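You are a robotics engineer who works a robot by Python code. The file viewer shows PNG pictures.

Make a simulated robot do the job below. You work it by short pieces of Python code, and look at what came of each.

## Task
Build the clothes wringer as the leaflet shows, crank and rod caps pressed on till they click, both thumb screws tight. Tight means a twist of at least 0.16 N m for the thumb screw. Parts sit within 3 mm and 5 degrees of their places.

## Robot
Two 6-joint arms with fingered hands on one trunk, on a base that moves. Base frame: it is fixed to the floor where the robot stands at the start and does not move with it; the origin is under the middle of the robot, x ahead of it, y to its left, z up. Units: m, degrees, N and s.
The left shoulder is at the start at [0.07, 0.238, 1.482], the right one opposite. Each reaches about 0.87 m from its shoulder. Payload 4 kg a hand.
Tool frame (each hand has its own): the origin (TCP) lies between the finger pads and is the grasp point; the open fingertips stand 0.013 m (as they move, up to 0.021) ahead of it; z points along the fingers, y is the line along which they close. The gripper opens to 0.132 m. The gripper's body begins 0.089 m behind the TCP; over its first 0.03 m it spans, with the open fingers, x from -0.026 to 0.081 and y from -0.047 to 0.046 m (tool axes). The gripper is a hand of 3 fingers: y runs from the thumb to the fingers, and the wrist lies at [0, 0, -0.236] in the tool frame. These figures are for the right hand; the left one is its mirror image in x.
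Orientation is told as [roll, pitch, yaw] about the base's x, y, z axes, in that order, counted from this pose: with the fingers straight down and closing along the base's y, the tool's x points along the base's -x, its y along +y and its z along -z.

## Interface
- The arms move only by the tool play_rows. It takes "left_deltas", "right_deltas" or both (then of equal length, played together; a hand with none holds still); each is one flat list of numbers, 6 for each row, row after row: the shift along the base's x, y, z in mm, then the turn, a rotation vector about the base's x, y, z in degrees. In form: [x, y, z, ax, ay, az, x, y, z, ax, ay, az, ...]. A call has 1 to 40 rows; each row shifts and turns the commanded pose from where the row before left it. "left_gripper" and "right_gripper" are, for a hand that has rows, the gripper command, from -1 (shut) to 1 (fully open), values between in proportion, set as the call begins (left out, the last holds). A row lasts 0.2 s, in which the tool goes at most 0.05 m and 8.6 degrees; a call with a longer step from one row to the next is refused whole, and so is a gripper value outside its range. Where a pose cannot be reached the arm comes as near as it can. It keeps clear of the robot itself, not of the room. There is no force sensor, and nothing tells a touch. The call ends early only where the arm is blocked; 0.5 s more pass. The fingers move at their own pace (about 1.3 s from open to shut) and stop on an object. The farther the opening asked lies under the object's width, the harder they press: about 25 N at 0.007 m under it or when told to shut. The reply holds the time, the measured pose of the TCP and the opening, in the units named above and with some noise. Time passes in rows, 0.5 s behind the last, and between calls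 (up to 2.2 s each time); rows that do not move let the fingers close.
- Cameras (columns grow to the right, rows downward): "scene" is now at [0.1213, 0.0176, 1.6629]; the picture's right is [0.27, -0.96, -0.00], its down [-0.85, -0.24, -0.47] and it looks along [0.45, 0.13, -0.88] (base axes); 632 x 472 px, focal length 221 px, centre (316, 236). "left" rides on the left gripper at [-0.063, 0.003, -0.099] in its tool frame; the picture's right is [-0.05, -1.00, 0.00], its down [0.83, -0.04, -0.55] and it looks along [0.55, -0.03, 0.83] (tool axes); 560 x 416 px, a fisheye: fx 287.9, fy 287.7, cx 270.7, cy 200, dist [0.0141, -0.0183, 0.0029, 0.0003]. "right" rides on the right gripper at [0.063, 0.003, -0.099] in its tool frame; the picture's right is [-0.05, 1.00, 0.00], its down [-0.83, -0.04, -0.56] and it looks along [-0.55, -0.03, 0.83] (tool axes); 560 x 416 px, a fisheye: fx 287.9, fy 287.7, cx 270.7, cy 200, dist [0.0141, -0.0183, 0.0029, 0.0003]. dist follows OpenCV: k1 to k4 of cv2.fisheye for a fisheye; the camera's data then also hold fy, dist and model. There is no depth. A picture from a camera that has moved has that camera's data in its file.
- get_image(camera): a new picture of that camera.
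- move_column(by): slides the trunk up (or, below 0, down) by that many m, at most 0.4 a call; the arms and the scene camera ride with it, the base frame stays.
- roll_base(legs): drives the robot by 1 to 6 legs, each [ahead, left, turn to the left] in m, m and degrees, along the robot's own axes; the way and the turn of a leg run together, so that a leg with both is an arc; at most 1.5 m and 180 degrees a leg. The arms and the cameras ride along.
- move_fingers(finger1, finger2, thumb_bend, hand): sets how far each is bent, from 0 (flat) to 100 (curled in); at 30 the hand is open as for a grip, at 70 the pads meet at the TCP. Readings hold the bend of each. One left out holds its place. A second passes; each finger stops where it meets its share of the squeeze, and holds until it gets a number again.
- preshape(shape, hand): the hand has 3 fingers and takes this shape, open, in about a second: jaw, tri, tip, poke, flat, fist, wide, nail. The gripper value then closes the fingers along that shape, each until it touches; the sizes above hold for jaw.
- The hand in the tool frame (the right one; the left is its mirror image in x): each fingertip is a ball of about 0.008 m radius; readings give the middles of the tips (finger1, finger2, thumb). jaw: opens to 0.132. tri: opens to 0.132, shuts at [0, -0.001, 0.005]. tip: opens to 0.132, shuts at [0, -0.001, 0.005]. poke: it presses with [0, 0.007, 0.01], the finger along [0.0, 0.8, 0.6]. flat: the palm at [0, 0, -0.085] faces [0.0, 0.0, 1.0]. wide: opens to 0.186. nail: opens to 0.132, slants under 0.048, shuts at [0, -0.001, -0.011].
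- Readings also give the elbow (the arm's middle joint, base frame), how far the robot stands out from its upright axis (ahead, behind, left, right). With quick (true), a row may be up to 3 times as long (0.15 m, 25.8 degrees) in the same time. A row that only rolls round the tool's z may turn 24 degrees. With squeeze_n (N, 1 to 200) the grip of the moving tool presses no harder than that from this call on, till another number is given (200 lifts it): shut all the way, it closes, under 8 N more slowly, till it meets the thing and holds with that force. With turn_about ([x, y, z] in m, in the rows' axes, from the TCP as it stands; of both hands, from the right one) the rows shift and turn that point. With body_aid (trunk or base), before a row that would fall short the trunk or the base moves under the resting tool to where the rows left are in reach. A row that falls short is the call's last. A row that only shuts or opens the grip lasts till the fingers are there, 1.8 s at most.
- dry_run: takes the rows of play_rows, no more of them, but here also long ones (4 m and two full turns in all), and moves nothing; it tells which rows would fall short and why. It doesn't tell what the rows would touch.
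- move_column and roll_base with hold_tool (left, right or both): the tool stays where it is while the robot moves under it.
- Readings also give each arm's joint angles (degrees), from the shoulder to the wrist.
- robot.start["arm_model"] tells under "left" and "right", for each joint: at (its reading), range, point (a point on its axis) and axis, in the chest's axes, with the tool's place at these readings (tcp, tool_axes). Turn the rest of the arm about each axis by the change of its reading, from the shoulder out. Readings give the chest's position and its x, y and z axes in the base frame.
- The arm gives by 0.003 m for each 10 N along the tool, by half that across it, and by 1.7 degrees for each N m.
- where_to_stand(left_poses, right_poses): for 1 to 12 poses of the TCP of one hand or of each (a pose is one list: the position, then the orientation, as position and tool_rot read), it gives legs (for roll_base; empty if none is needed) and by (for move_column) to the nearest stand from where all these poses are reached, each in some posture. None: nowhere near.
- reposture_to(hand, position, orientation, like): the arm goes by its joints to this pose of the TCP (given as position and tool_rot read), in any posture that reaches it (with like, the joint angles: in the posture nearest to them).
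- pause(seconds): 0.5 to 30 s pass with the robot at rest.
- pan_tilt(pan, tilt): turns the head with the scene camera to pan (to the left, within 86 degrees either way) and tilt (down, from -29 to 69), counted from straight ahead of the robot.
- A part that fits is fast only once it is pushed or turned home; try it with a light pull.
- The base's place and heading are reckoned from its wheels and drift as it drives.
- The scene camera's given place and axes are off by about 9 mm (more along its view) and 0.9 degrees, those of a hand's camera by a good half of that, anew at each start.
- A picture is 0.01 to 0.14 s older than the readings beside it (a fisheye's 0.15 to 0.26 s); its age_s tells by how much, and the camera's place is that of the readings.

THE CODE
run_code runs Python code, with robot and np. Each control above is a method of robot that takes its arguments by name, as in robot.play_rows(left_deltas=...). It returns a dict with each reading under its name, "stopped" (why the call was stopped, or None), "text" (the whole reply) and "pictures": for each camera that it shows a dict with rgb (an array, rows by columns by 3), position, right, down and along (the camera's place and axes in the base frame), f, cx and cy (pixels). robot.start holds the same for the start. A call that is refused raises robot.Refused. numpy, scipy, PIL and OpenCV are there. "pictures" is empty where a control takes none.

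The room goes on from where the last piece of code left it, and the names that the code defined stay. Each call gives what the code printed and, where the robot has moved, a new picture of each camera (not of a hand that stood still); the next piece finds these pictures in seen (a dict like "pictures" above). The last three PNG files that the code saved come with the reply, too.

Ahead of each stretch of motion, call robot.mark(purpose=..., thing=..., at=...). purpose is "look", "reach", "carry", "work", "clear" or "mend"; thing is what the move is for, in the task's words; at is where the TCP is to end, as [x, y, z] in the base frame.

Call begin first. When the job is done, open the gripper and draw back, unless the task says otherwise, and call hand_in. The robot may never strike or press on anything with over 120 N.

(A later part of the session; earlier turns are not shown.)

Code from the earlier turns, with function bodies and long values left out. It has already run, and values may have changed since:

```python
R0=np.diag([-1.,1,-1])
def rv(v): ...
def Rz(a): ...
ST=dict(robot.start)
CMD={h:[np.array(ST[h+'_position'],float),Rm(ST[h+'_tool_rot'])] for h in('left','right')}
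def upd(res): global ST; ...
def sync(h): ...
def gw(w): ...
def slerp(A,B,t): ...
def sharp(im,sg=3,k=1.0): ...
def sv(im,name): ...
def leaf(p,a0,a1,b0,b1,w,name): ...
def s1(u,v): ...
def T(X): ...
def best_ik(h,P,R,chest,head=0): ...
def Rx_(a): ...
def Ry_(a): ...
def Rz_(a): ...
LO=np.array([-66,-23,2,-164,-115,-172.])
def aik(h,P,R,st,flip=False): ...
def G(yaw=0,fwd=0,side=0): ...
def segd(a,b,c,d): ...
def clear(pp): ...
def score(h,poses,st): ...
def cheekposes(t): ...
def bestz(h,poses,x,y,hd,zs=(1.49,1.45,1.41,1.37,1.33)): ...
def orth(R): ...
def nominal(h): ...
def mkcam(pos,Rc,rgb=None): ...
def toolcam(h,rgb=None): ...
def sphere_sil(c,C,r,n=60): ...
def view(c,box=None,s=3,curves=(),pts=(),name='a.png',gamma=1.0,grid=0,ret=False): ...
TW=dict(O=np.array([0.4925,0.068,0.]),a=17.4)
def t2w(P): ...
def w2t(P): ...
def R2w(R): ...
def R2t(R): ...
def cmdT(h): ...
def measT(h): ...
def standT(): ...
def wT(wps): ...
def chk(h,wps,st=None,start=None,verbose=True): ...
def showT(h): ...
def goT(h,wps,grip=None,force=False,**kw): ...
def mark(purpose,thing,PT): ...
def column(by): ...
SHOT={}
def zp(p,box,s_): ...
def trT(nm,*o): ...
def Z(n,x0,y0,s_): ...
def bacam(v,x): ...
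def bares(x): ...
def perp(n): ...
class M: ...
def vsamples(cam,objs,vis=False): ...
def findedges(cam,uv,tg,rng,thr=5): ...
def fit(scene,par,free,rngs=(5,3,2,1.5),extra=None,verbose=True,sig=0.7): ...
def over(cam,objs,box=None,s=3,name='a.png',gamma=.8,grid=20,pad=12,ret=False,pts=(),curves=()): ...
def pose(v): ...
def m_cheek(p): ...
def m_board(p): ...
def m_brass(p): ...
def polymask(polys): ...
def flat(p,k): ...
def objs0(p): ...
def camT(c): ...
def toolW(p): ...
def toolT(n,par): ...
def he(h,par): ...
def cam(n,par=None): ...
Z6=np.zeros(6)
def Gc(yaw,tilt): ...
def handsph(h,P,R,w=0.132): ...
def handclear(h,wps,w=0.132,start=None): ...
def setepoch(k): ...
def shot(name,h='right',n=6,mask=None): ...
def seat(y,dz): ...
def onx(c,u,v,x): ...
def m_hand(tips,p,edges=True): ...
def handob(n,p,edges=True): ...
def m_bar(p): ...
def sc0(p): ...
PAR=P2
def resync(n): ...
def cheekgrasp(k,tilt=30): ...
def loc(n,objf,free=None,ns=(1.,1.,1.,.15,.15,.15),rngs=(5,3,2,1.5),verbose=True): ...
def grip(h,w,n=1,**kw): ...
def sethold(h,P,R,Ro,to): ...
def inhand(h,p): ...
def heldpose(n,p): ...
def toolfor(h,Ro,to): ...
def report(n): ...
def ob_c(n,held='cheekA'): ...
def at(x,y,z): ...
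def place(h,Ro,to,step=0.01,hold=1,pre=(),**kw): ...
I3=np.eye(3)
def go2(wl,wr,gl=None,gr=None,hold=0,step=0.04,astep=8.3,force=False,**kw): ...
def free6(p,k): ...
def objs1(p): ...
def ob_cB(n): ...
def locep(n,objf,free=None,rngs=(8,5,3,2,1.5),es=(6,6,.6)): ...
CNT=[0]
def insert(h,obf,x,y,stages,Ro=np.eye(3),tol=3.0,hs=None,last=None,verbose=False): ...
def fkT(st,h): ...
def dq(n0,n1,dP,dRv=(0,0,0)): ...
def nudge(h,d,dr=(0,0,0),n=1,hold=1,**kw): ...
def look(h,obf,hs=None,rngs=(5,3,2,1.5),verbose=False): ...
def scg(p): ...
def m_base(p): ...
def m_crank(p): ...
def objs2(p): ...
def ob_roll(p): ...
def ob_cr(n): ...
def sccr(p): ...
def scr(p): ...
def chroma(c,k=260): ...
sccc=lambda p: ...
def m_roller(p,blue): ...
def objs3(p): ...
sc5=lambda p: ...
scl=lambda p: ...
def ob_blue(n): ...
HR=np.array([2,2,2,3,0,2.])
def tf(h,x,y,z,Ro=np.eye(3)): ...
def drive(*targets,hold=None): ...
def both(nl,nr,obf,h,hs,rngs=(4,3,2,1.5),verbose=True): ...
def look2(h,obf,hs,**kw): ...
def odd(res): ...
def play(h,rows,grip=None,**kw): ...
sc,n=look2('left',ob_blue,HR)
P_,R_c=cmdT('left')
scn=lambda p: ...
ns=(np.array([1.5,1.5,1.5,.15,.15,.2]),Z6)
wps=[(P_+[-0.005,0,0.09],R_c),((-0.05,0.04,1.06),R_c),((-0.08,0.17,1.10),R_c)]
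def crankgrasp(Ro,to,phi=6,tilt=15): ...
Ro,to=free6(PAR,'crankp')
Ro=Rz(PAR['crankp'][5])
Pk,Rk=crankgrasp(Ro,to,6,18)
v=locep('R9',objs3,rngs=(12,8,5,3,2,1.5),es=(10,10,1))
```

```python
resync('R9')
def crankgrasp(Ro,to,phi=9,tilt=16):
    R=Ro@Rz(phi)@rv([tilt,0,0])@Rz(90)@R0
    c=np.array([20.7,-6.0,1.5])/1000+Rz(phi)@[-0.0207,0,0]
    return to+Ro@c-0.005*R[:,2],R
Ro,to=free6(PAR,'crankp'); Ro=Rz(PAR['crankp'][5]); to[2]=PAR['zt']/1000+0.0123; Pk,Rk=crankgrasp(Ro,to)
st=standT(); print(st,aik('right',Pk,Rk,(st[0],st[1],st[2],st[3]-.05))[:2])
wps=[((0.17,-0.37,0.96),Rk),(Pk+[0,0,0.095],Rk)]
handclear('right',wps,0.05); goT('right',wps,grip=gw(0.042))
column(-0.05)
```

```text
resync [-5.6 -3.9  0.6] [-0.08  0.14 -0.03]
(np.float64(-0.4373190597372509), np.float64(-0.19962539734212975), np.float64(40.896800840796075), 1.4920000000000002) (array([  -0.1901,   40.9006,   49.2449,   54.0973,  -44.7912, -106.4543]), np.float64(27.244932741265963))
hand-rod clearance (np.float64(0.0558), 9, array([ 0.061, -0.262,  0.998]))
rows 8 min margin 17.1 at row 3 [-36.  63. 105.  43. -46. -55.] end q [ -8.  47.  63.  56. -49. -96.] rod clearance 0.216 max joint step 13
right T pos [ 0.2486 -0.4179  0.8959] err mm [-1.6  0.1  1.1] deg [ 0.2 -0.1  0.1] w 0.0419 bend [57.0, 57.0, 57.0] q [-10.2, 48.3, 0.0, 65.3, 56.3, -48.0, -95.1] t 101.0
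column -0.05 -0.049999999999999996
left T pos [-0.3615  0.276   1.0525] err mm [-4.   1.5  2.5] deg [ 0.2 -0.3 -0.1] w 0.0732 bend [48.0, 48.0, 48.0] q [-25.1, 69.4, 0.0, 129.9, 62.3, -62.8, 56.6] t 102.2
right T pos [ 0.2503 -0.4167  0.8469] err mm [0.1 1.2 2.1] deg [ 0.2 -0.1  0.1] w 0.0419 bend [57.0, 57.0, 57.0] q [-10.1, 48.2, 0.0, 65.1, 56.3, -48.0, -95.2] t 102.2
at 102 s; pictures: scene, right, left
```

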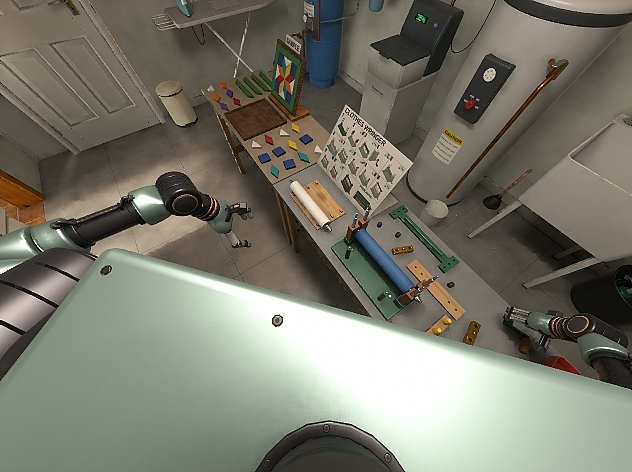

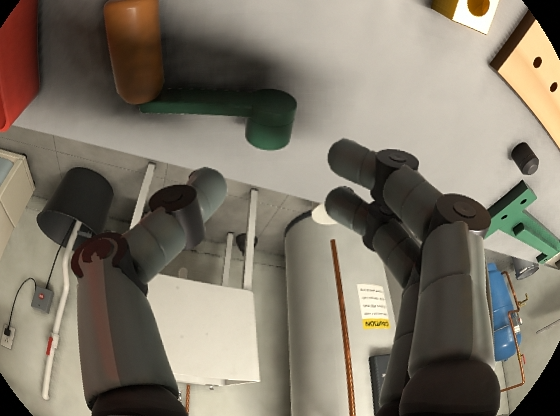

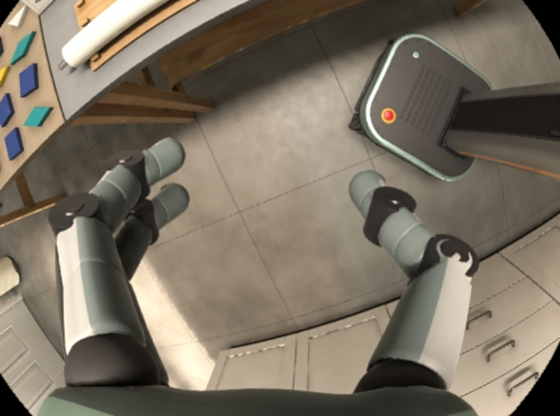

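```python
shot('k1')
def locc(n,objf,free,ns=(1.,1.,1.,.15,.15,.15),rngs=(5,3,2,1.5),verbose=True):
    fr={'n_'+n:(np.array(ns),Z6)}; fr.update(free)
    scn=lambda p:[(chroma(cam(n,p)),objf(p)+[handob(n,p,False)])]
    PAR.update(fit(scn,PAR,fr,rngs,verbose=verbose)); return cam(n),objf(PAR)+[handob(n,PAR,False)]
PAR['crankp'][2]=12.3
v=locc('k1',lambda p:[objs3(p)[9]],dict(crankp=np.array([2,2,.3,.3,.3,1.5]),crank=np.array([.3,.5,.5,1,1,1,.3,1])),rngs=(7,5,3,2,1.5)); over(*v,(60,0,400,240),4)
```

```text
edges n:median px ['87:0.22']
   n_k1 [-0.59  0.06 -0.07 -0.01  0.01  0.  ] +- [0.9  0.9  0.75 0.15 0.15 0.15]
   crankp [ 262.7  -414.86   12.31   -0.01   -0.79  -74.5 ] +- [1.01 0.93 0.29 0.29 0.29 0.34]
   crank [12.14 23.72  7.05  6.8  69.44 68.83 12.28 52.9 ] +- [0.2  0.34 0.31 0.36 0.46 0.55 0.12 1.  ]
at 102 s; pictures: a.png
```

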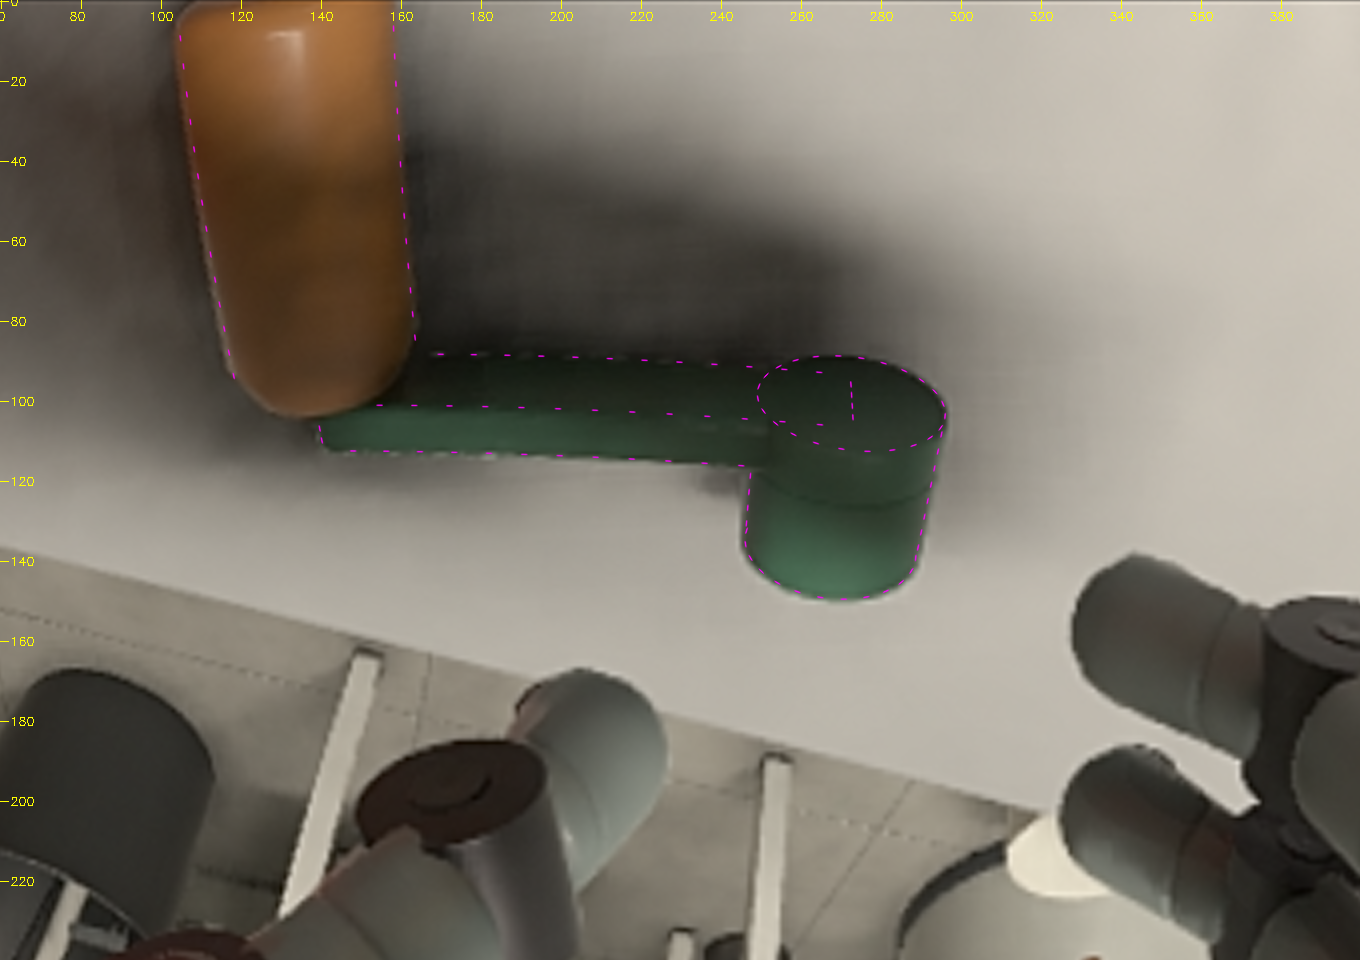

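```python
resync('k1'); Ro,to=free6(PAR,'crankp'); Ro=Rz(PAR['crankp'][5]); Pk,Rk=crankgrasp(Ro,to)
goT('right',[(Pk+[0,0,0.022],Rk,0.015),(Pk,Rk,0.008)],hold=2)
shot('k2'); v=locc('k2',lambda p:[objs3(p)[9]],{},ns=(2,2,2,.15,.15,.15)); over(*v,(100,60,440,280),4)
P,R=toolT('k2',PAR); print('error in crank frame',Ro.T@(P-Pk)*1000,[np.round(Ro.T@(P+R@t-to)*1000,1) for t in SHOT['k2']['tips']])
```

```text
resync [-1.   1.6  1.2] [ 0.2  -0.18  0.13]
rows 5 min margin 26.4 at row 4 [   1.   41.   48.   54.  -45. -107.] end q [   1.   41.   48.   54.  -45. -107.] rod clearance 0.271 max joint step 4
right T pos [ 0.2516 -0.4176  0.7992] err mm [-1.   0.5 -0.6] deg [-0.3  0.2  0. ] w 0.0419 bend [57.0, 57.0, 57.0] q [-0.6, 41.2, 0.0, 49.6, 54.0, -44.9, -105.9] t 103.7
edges n:median px ['90:0.35']
   n_k2 [ 0.63  0.27 -0.48 -0.01 -0.02  0.  ] +- [0.18 0.11 0.18 0.13 0.14 0.11]
error in crank frame [-0.052   0.5225 -1.5469] [array([-26.4, -24.3,  -4.1]), array([-30.6,  -1.5,   3.1]), array([29.7, -4.4,  0.9])]
at 104 s; pictures: scene, right, a.png
```

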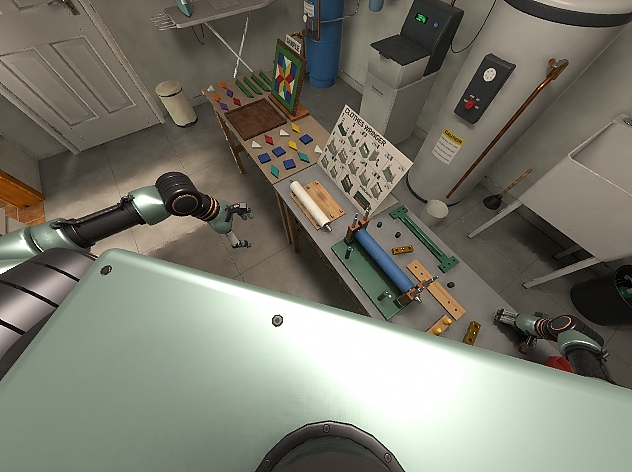

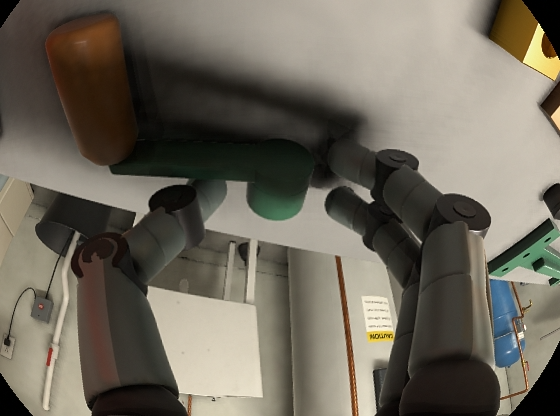

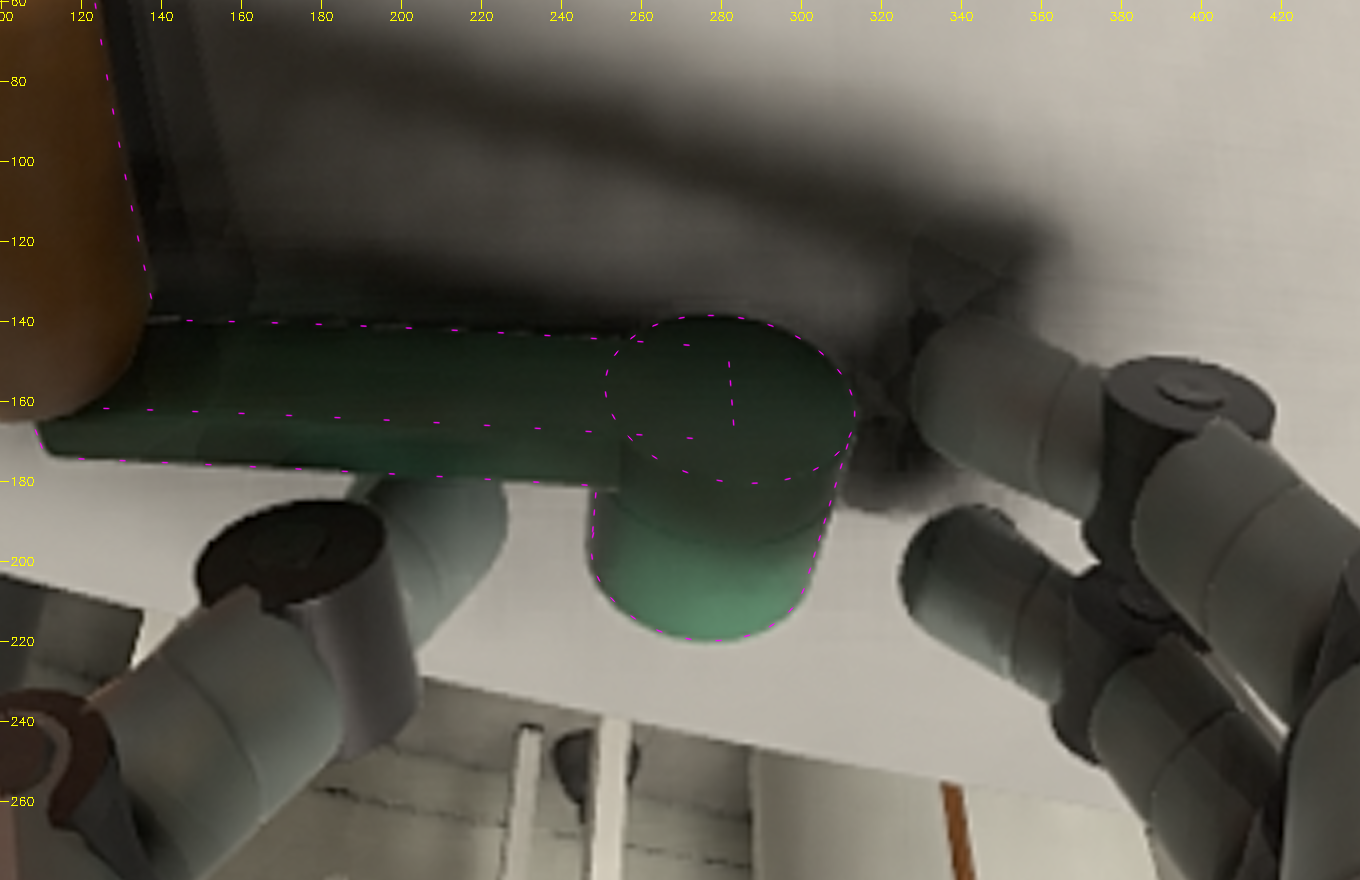

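```python
resync('k2')
play('right',[[0,0,1.,0,0,0],[0]*6,[0]*6,[0]*6,[0]*6],-1,squeeze_n=25); showT('right'); print(ST['right_fingertips'])
sethold('right',*cmdT('right'),*free6(PAR,'crankp'))
mark('carry','crank',crankgrasp(I3,at(0,-175,99))[0])
P_,R_c=cmdT('right'); goT('right',[(P_+[0,0,0.012],R_c,0.008),(P_+[-0.01,0,0.07],R_c,0.03)],hold=2)
def ob_k(n):
    def f(p):
        o=objs3(p); o[9]=(o[9][0],*heldpose(n,p)); return o
    return f
shot('k3'); v=locc('k3',lambda p:[ob_k('k3')(p)[9]],dict(hd_right=np.array([2,2,2,5,5,6.])),ns=(.01,.01,.01,.001,.001,.001),rngs=(10,7,5,3,2,1.5)); report('k3'); over(*v,(20,0,420,260),3.5)
```

```text
resync [ 0.4  0.3 -1.5] [-0.29  0.08 -0.04]
right T pos [ 0.2539 -0.4194  0.8007] err mm [ 0.8 -1.5  1.4] deg [-0.   0.   0.1] w 0.0221 bend [63.0, 66.0, 64.0] q [-0.6, 41.3, 0.0, 49.7, 54.0, -45.1, -105.7] t 105.2
[[0.0122, 0.0214, 0.0047], [-0.0123, 0.016, 0.005], [-0.0001, -0.018, 0.0033]]
rows 4 min margin 28.1 at row 3 [-14.  52.  71.  57. -50. -90.] end q [-14.  52.  71.  57. -50. -90.] rod clearance 0.272 max joint step 10
right T pos [ 0.2433 -0.4183  0.8716] err mm [ 0.2 -0.3  2.3] deg [ 0.1 -0.  -0.1] w 0.0207 bend [63.0, 66.0, 64.0] q [-15.5, 52.9, 0.0, 72.6, 57.7, -48.7, -88.5] t 106.9
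edges n:median px ['84:0.25']
   n_k3 [0. 0. 0. 0. 0. 0.] +- [0.01 0.01 0.01 0.   0.   0.  ]
   hd_right [-0.09 -0.83 -0.66  0.33  5.82  1.61] +- [0.16 0.33 0.43 0.54 0.37 0.29]
held at mm [ 252.05 -415.43   82.67] rot [  0.9    5.27 -72.94]
at 107 s; pictures: scene, right, a.png
```

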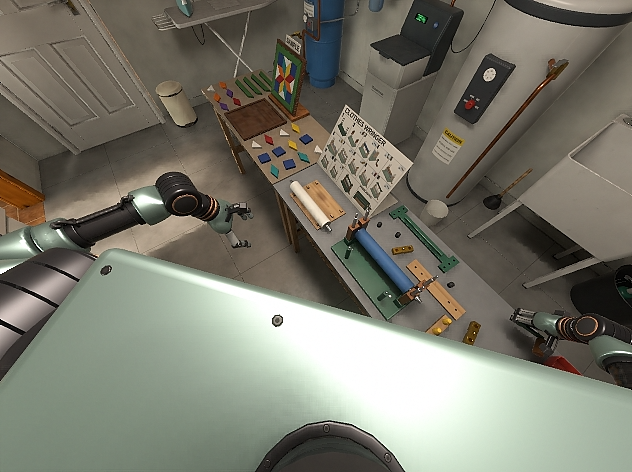

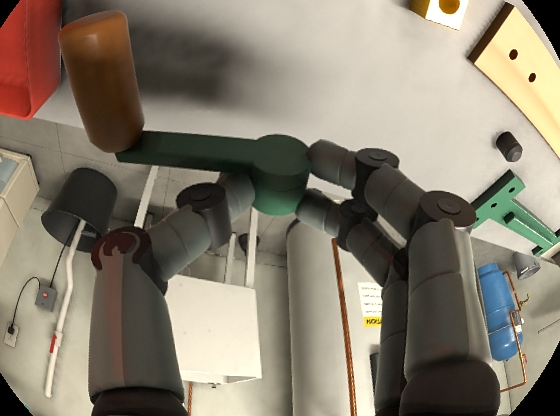

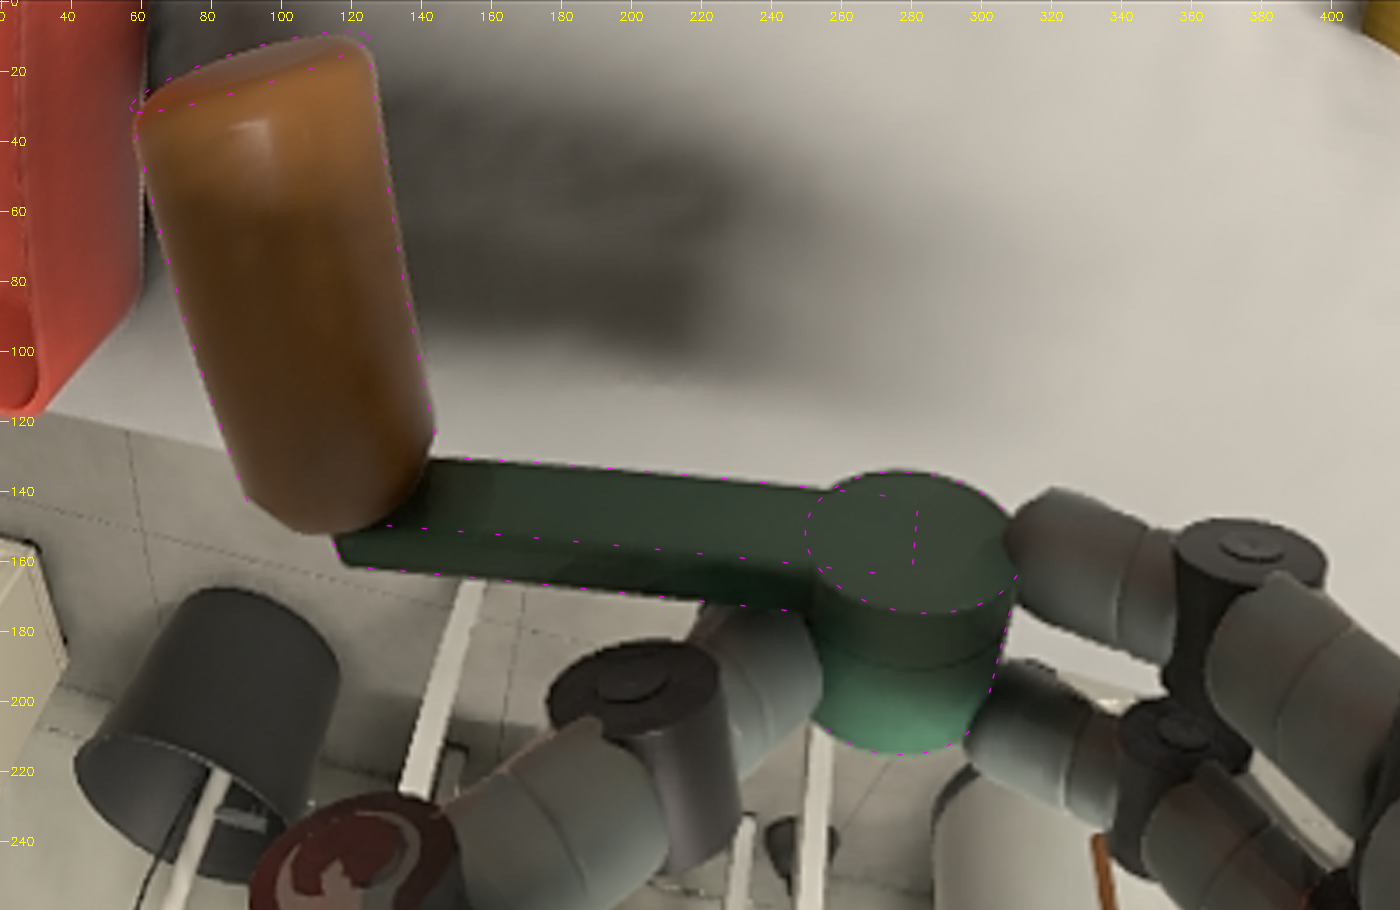

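```python
resync('k3'); Rc_=rv([0,5.5,0]); P_,R_c=cmdT('right')
Pi,Ri=tf('right',0,-205,99.5,Rc_)
wps=[((0.17,-0.37,0.92),slerp(R_c,Ri,.35)),((0.06,-0.29,0.915),slerp(R_c,Ri,.8)),(Pi+[0.005,-0.025,0.008],Ri),(Pi,Ri,0.012)]
handclear('right',wps+[tf('right',0,-172,99.5,Rc_)],0.025); chk('right',wps+[tf('right',0,-172,99.5,Rc_)])
goT('right',wps,hold=2)
shot('k4'); HK=np.array([2,2,2,3,5,3.])
def both_c(n,obf,hs,static,free=None,rngs=(5,3,2,1.5),verbose=True):
    """held part by colour edges, the rest by ordinary edges"""
    h=SHOT[n]['hand']
    def scn(p):
        ob=obf(n)(p); hb=[handob(n,p,False)]; c_=cam(n,p)
        return [(c_,[o if i!=static else o[:3]+(False,) for i,o in enumerate(ob)]+hb),(chroma(c_) if 'chr' not in SHOT[n] else dict(c_,rgb=SHOT[n]['chr']),[o if i==static else o[:3]+(False,) for i,o in enumerate(ob)]+hb)]
    SHOT[n]['chr']=chroma(cam(n))['rgb']
    fr={'n_'+n:(np.array([1.3,1.3,1.3,.15,.15,.2]),Z6),'hd_'+h:hs}; fr.update(free or {})
    PAR.update(fit(scn,PAR,fr,rngs,verbose=verbose)); report(n); return cam(n),obf(n)(PAR)+[handob(n,PAR,False)]
v=both_c('k4',ob_k,HK,9,dict(blue=np.array([1,2,1.5,.3,0,.3]))); over(*v,(60,0,460,330),3.2)
```

```text
resync [ 0.3 -0.4  1. ] [ 0.08 -0.02 -0.11]
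hand-rod clearance (np.float64(0.006), 8, array([ 0.   , -0.181,  0.887]))
rows 15 min margin 12.0 at row 3 [-34.  68.  95.  66. -42. -94.] end q [ -19.   21.  109.   31.  -80. -141.] rod clearance 0.083 max joint step 10
rows 14 min margin 12.0 at row 3 [-34.  68.  95.  66. -42. -94.] end q [ -24.   28.  111.   37.  -75. -139.] rod clearance 0.108 max joint step 10
right T pos [-0.0037 -0.2141  0.8879] err mm [-4.   0.1  0.6] deg [-0.   0.5  0.1] w 0.0209 bend [63.0, 66.0, 64.0] q [-25.1, 28.8, 0.0, 111.7, 37.7, -74.4, -138.4] t 110.7
edges n:median px ['572:0.30', '94:0.35']
   n_k4 [-1.12  0.01 -0.15  0.15  0.04  0.19] +- [0.07 0.16 0.09 0.03 0.02 0.03]
   hd_right [-0.03 -1.43  0.49  1.54  7.75  2.77] +- [0.16 0.3  0.4  0.41 0.35 0.25]
   blue [-1.26  0.38 98.98  0.29  0.   -0.49] +- [0.19 1.31 0.47 0.14 0.   0.07]
held at mm [  -4.13 -205.66  100.99] rot [1.52 7.79 1.57]
at 111 s; pictures: scene, right, a.png
```

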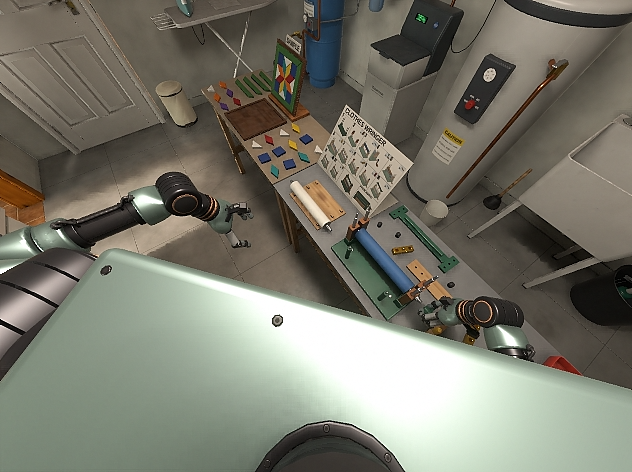

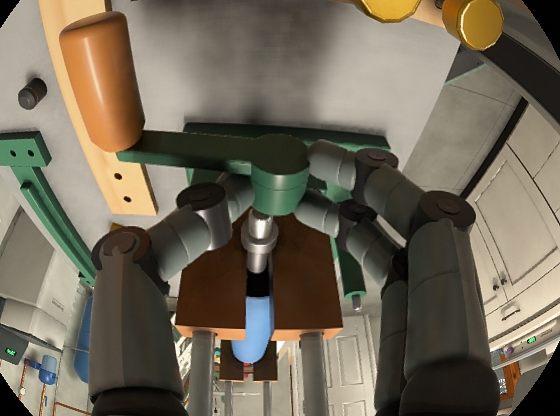

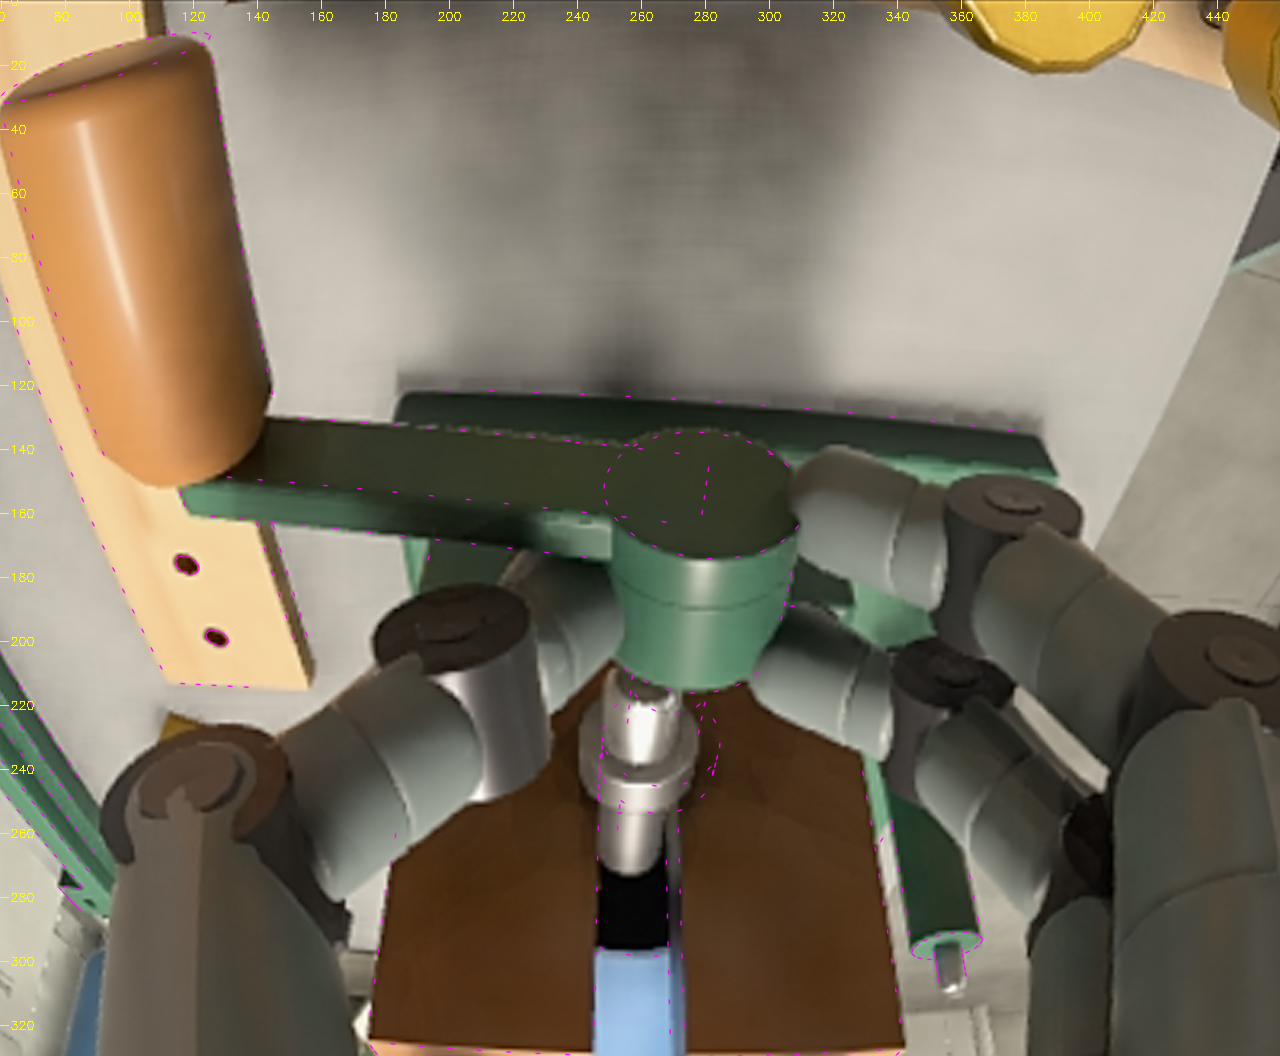

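```python
def m_drive(p):
    a,b,rc,c,rt=p['drive']; m=M(); rs=p['roll'][2]
    m.Cyl((0,-a,0),(0,-134.7,0),rs,20,(0,0)); m.Cyl((0,-b,0),(0,-a,0),rc,8,(28,28)); m.Cyl((0,-c+1.5,0),(0,-b,0),rt,10,(0,0)); return m
PAR['blue']=np.array([0,0.5,99,0,0,0.]); PAR['drv']=np.array([0.9,0.5,98.8,0,0,0])
def sck(p):
    out=[]
    for n in('k3','k4'):
        ob=ob_k(n)(p); hb=[handob(n,p,False)]; c_=cam(n,p)
        if 'chr' not in SHOT[n]: SHOT[n]['chr']=chroma(c_)['rgb']
        out+=[(c_,[ob[9]]+hb),(dict(c_,rgb=SHOT[n]['chr']),[ob[9]]+hb)]
    ob[7]=(m_drive(p),*free6(p,'drv'))
    return out+[(c_,[o if i!=9 else o[:3]+(False,) for i,o in enumerate(ob)]+hb)]
PAR['hd_right']=np.array([-0.09,-0.83,-0.66,0.33,5.82,1.61])
PAR.update(fit(sck,PAR,{'n_k4':(np.array([1.3,1.3,1.3,.15,.15,.2]),Z6),'hd_right':HK,'drv':np.array([1,2,1,0,0,0.]),'chR':np.array([.5,.5,0,0,0,0])},rngs=(2.5,2,1.5,1.5))); report('k4')
v=sck(PAR); over(v[-1][0],[o[:3] for o in v[-1][1]],(200,120,340,310),5.5,gamma=.7)
```

```text
edges n:median px ['93:0.34', '84:0.32', '100:0.47', '96:0.55', '624:0.24']
   n_k4 [-1.8   0.53 -0.22  0.02 -0.09  0.05] +- [0.1  0.15 0.1  0.03 0.02 0.03]
   hd_right [-0.33 -0.91 -0.55  0.16  6.17  1.94] +- [0.07 0.14 0.2  0.2  0.19 0.14]
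   drv [ 0.54 -1.46 99.4   0.    0.    0.  ] +- [0.11 0.72 0.43 0.   0.   0.  ]
   chR [  -0.32 -149.16   59.4     0.17   -0.06    0.01] +- [0.1  0.28 0.   0.   0.   0.  ]
held at mm [  -5.07 -204.63   99.85] rot [-0.08  6.12  0.5 ]
at 111 s; pictures: a.png
```

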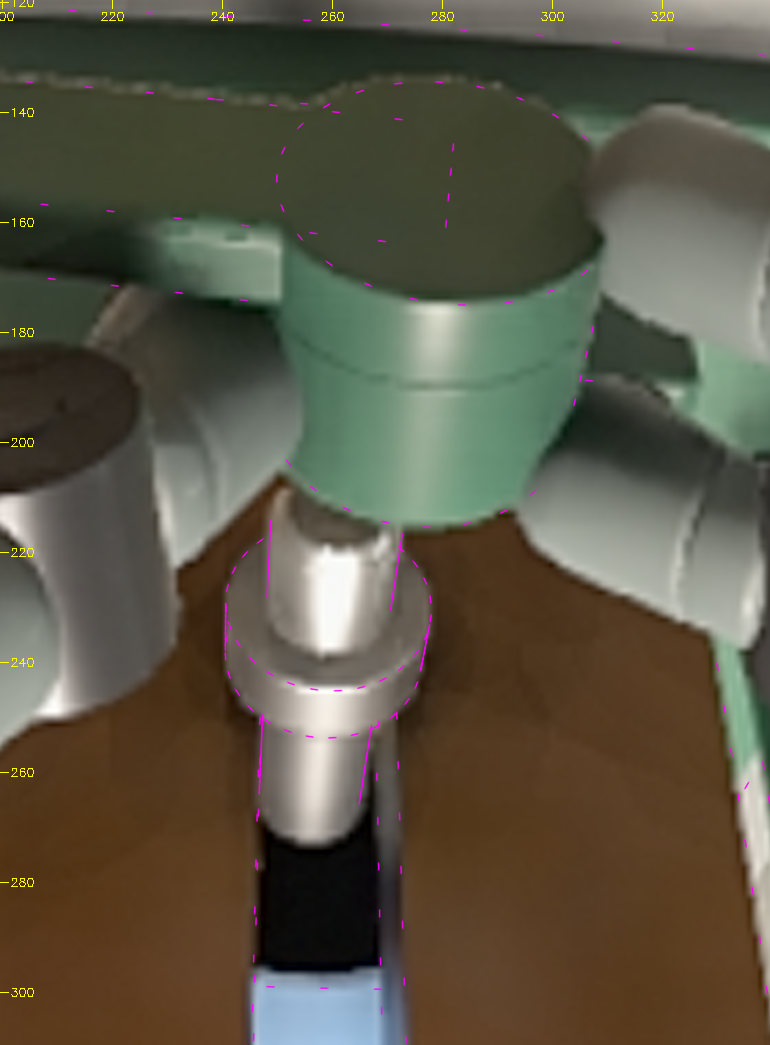

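```python
def scd(p):
    out=[]
    for n in('R8','R9','k4'):
        ob=ob_k(n)(p) if n=='k4' else objs3(p); ob[7]=(m_drive(p),*free6(p,'drv')); ob[9]=ob[9][:3]+(False,)
        m=M(); m.Cyl((0,-134.7,0),(0,134.7,0),23.5,30,(0,0)); ob.append((m,*free6(p,'blue')))
        out.append((cam(n,p),ob+[handob(n,p,False)]))
    return out
ns=(np.array([2,2,2,.15,.15,.2]),Z6)
PAR.update(fit(scd,PAR,{'n_k4':ns,'n_R9':ns,'n_R8':ns,'drv':np.array([1,2,1,0,0,0.]),'blue':np.array([1,0,1,.3,0,.3]),'chR':np.array([.5,.5,0,0,0,0]),'drive':np.array([.5,.5,.3,0,.3])},rngs=(2.5,2,1.5,1.5))); report('k4')
v=scd(PAR); sv(np.hstack([over(*v[1],(365,25,445,115),8,gamma=.7,ret=True),over(*v[2],(220,200,300,290),8,gamma=.7,ret=True)]),'a.png')
```

```text
edges n:median px ['496:0.20', '990:0.19', '639:0.22']
   n_k4 [-1.79  0.53 -0.24  0.   -0.1   0.06] +- [0.07 0.14 0.09 0.03 0.02 0.02]
   n_R9 [-0.26 -0.02 -1.03  0.05  0.12 -0.02] +- [0.09 0.14 0.12 0.03 0.02 0.02]
   n_R8 [ 2.24  0.97 -0.55  0.04 -0.08  0.07] +- [0.81 0.72 0.61 0.07 0.06 0.1 ]
   drv [ 0.47  0.03 98.35  0.    0.    0.  ] +- [0.07 0.42 0.2  0.   0.   0.  ]
   blue [-0.36  0.5  98.95  0.19  0.   -0.17] +- [0.24 0.   0.4  0.21 0.   0.17]
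   chR [  -0.32 -149.3    59.4     0.17   -0.06    0.01] +- [0.07 0.14 0.   0.   0.   0.  ]
   drive [165.78 174.42   9.91 188.96   5.94] +- [0.37 0.37 0.06 0.   0.08]
held at mm [  -5.06 -204.64   99.83] rot [-0.1   6.11  0.5 ]
at 111 s; pictures: a.png
```

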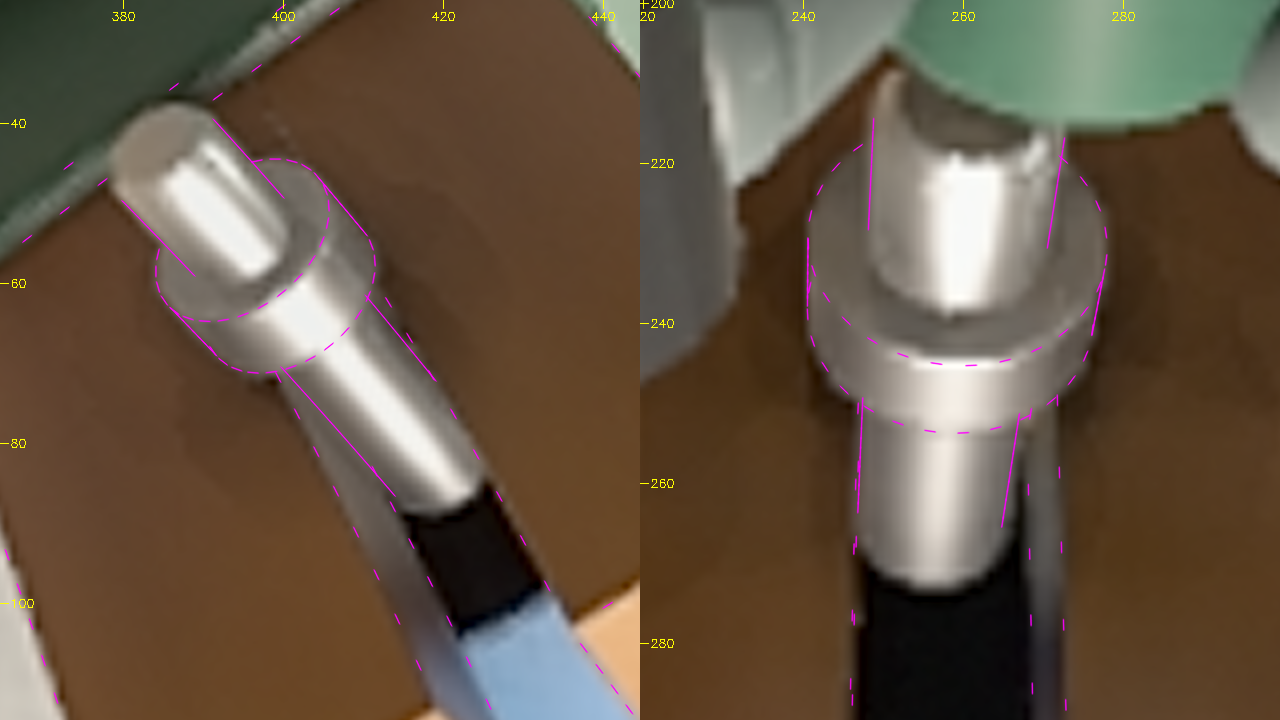

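```python
PAR['blue']=np.array([0,0,98.5,0,0,0.])
def ob_kd(n):
    def f(p):
        o=ob_k(n)(p); o[7]=(m_drive(p),*free6(p,'drv')); return o
    return f
def lookk(drv=np.array([.5,2,.15,0,0,0]),hs=np.array([.7,.7,.5,1,2,1.]),rngs=(3,2,1.5,1.5),show=True):
    CNT[0]+=1; n='k%d'%CNT[0]; shot(n); old=PAR['hd_right'].copy(); SHOT[n]['chr']=chroma(cam(n))['rgb']
    def s1_(p):
        ob=ob_kd(n)(p); return [(cam(n,p),[o if i not in(7,9) else o[:3]+(False,) for i,o in enumerate(ob)]+[handob(n,p,False)])]
    ns=(np.array([1.5,1.5,1.5,.15,.15,.2]),Z6)
    PAR.update(fit(s1_,PAR,{'n_'+n:ns},(6,4,2.5,1.5),verbose=False))
    def s2_(p):
        ob=ob_kd(n)(p); hb=[handob(n,p,False)]; c_=cam(n,p); return [(c_,ob+hb),(dict(c_,rgb=SHOT[n]['chr']),[ob[9]]+hb)]
    PAR.update(fit(s2_,PAR,{'n_'+n:ns,'hd_right':hs,'drv':drv},rngs,verbose=False)); report(n)
    print('   ',n,'drv',np.round(PAR['drv'][:3],2),'slip',np.round(PAR['hd_right']-old,1),'tool-cmd',np.round((toolT(n,PAR)[0]-cmdT('right')[0])*1000,1))
    if show:
        v=s2_(PAR)[0]; sv(np.hstack([over(*v,(215,120,345,290),5,gamma=.7,ret=True),view(v[0],(215,120,345,290),5,gamma=.7,ret=True)]),'a.png')
    return n
resync('k4'); Rc_=rv([0,6.1,0])
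goT('right',[tf('right',0.5,-200,98.5,Rc_),tf('right',0.5,-193,98.5,Rc_)],step=0.005,hold=2)
n=lookk()
```

```text
resync [-4.7 -0.9  0.2] [-0.03  0.25  0.17]
rows 2 min margin 32.3 at row 1 [ -22.   25.  110.   35.  -76. -139.] end q [ -22.   25.  110.   35.  -76. -139.] rod clearance 0.098 max joint step 2
right T pos [ 0.0053 -0.2033  0.8877] err mm [ 4.3 -1.2  1.5] deg [ 0.1 -0.2  0. ] w 0.0208 bend [63.0, 66.0, 64.0] q [-22.7, 26.8, 0.0, 110.3, 36.2, -75.6, -139.0] t 112.0
held at mm [   2.6  -194.52   98.71] rot [-0.02  6.31  0.57]
    k17 drv [ 0.5  -0.47 98.37] slip [-0.1 -0.2 -0.1 -0.2  0.5  0.6] tool-cmd [ 2.1 -1.4  0.3]
at 112 s; pictures: scene, right, a.png
```

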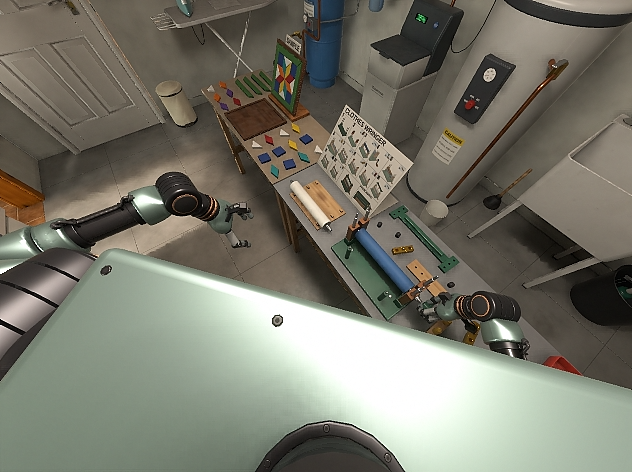

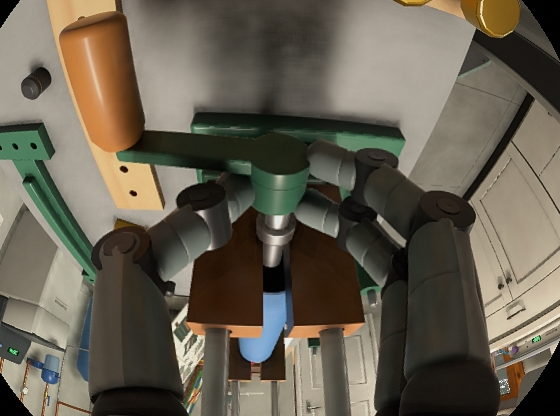

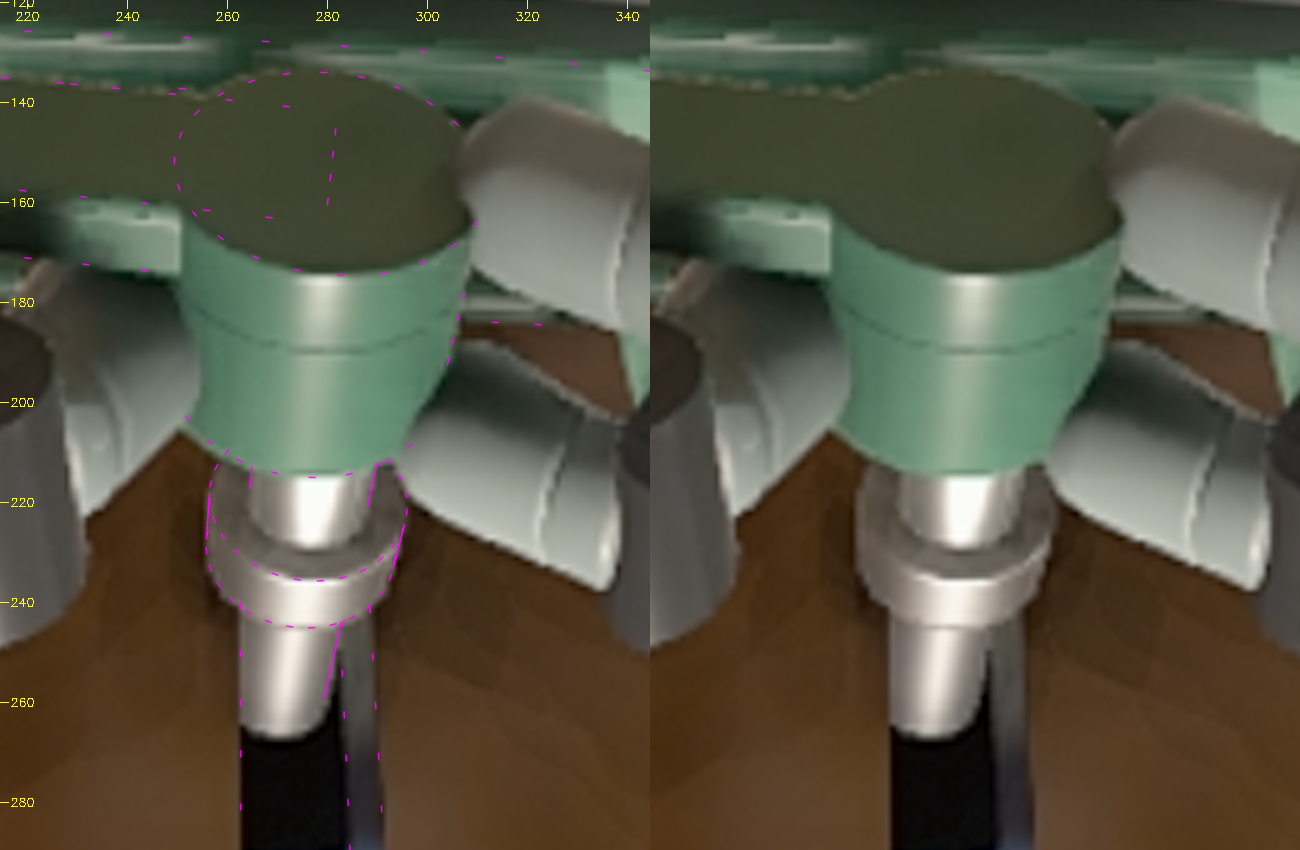

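```python
resync(n)
nudge('right',(-1.1,3.5,-0.1),n=2,hold=2)
n=lookk(show=False)
```

```text
resync [ 2.4 -0.7  0.3] [ 0.23 -0.28 -0.  ]
right T pos [ 0.003  -0.2002  0.8857] err mm [ 1.  -0.3 -0.6] deg [0.1 0.1 0. ] w 0.0208 bend [63.0, 66.0, 64.0] q [-22.2, 25.6, 0.0, 110.1, 35.3, -76.0, -139.4] t 112.9
held at mm [   0.4  -190.91   97.38] rot [0.07 6.42 0.64]
    k18 drv [ 0.41 -0.78 98.4 ] slip [-0.  -0.2  0.1  0.1  0.1  0.1] tool-cmd [-1.1  0.3 -1.3]
at 113 s; pictures: scene, right
```

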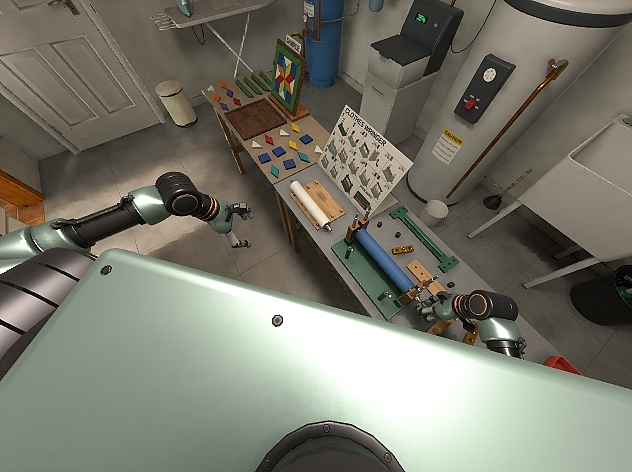

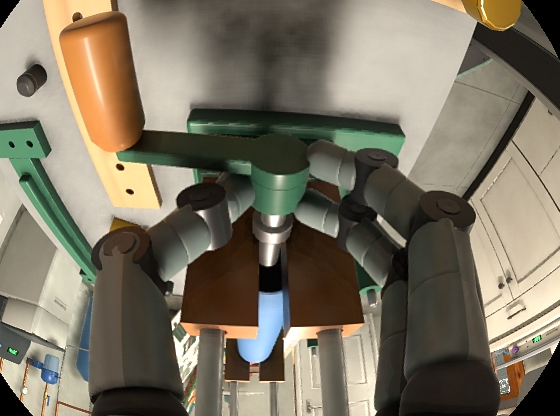

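```python
resync(n); mark('work','crank',tf('right',0.4,-172,98.4,Rc_)[0])
play('right',[list(Rz(TW['a'])@np.array(d))+[0,0,0] for d in((0,1,0.7),(0,2,0),(0,2,0),(0,2.5,0))]+[[0]*6]*2); showT('right')
n=lookk()
```

```text
resync [-1.1 -0.  -1.3] [ 0.01  0.01 -0.  ]
right T pos [ 0.0029 -0.1931  0.8876] err mm [ 1.9 -0.9  1.9] deg [0.  0.1 0. ] w 0.0208 bend [63.0, 66.0, 64.0] q [-21.3, 24.0, 0.0, 110.1, 34.0, -77.3, -139.6] t 114.2
held at mm [   0.53 -183.59   98.85] rot [0.06 6.68 0.99]
    k19 drv [ 0.34 -0.41 98.42] slip [ 0.  -0.1  0.2  0.   0.3  0.3] tool-cmd [ 0.1 -0.1  0.6]
at 114 s; pictures: scene, right, a.png
```

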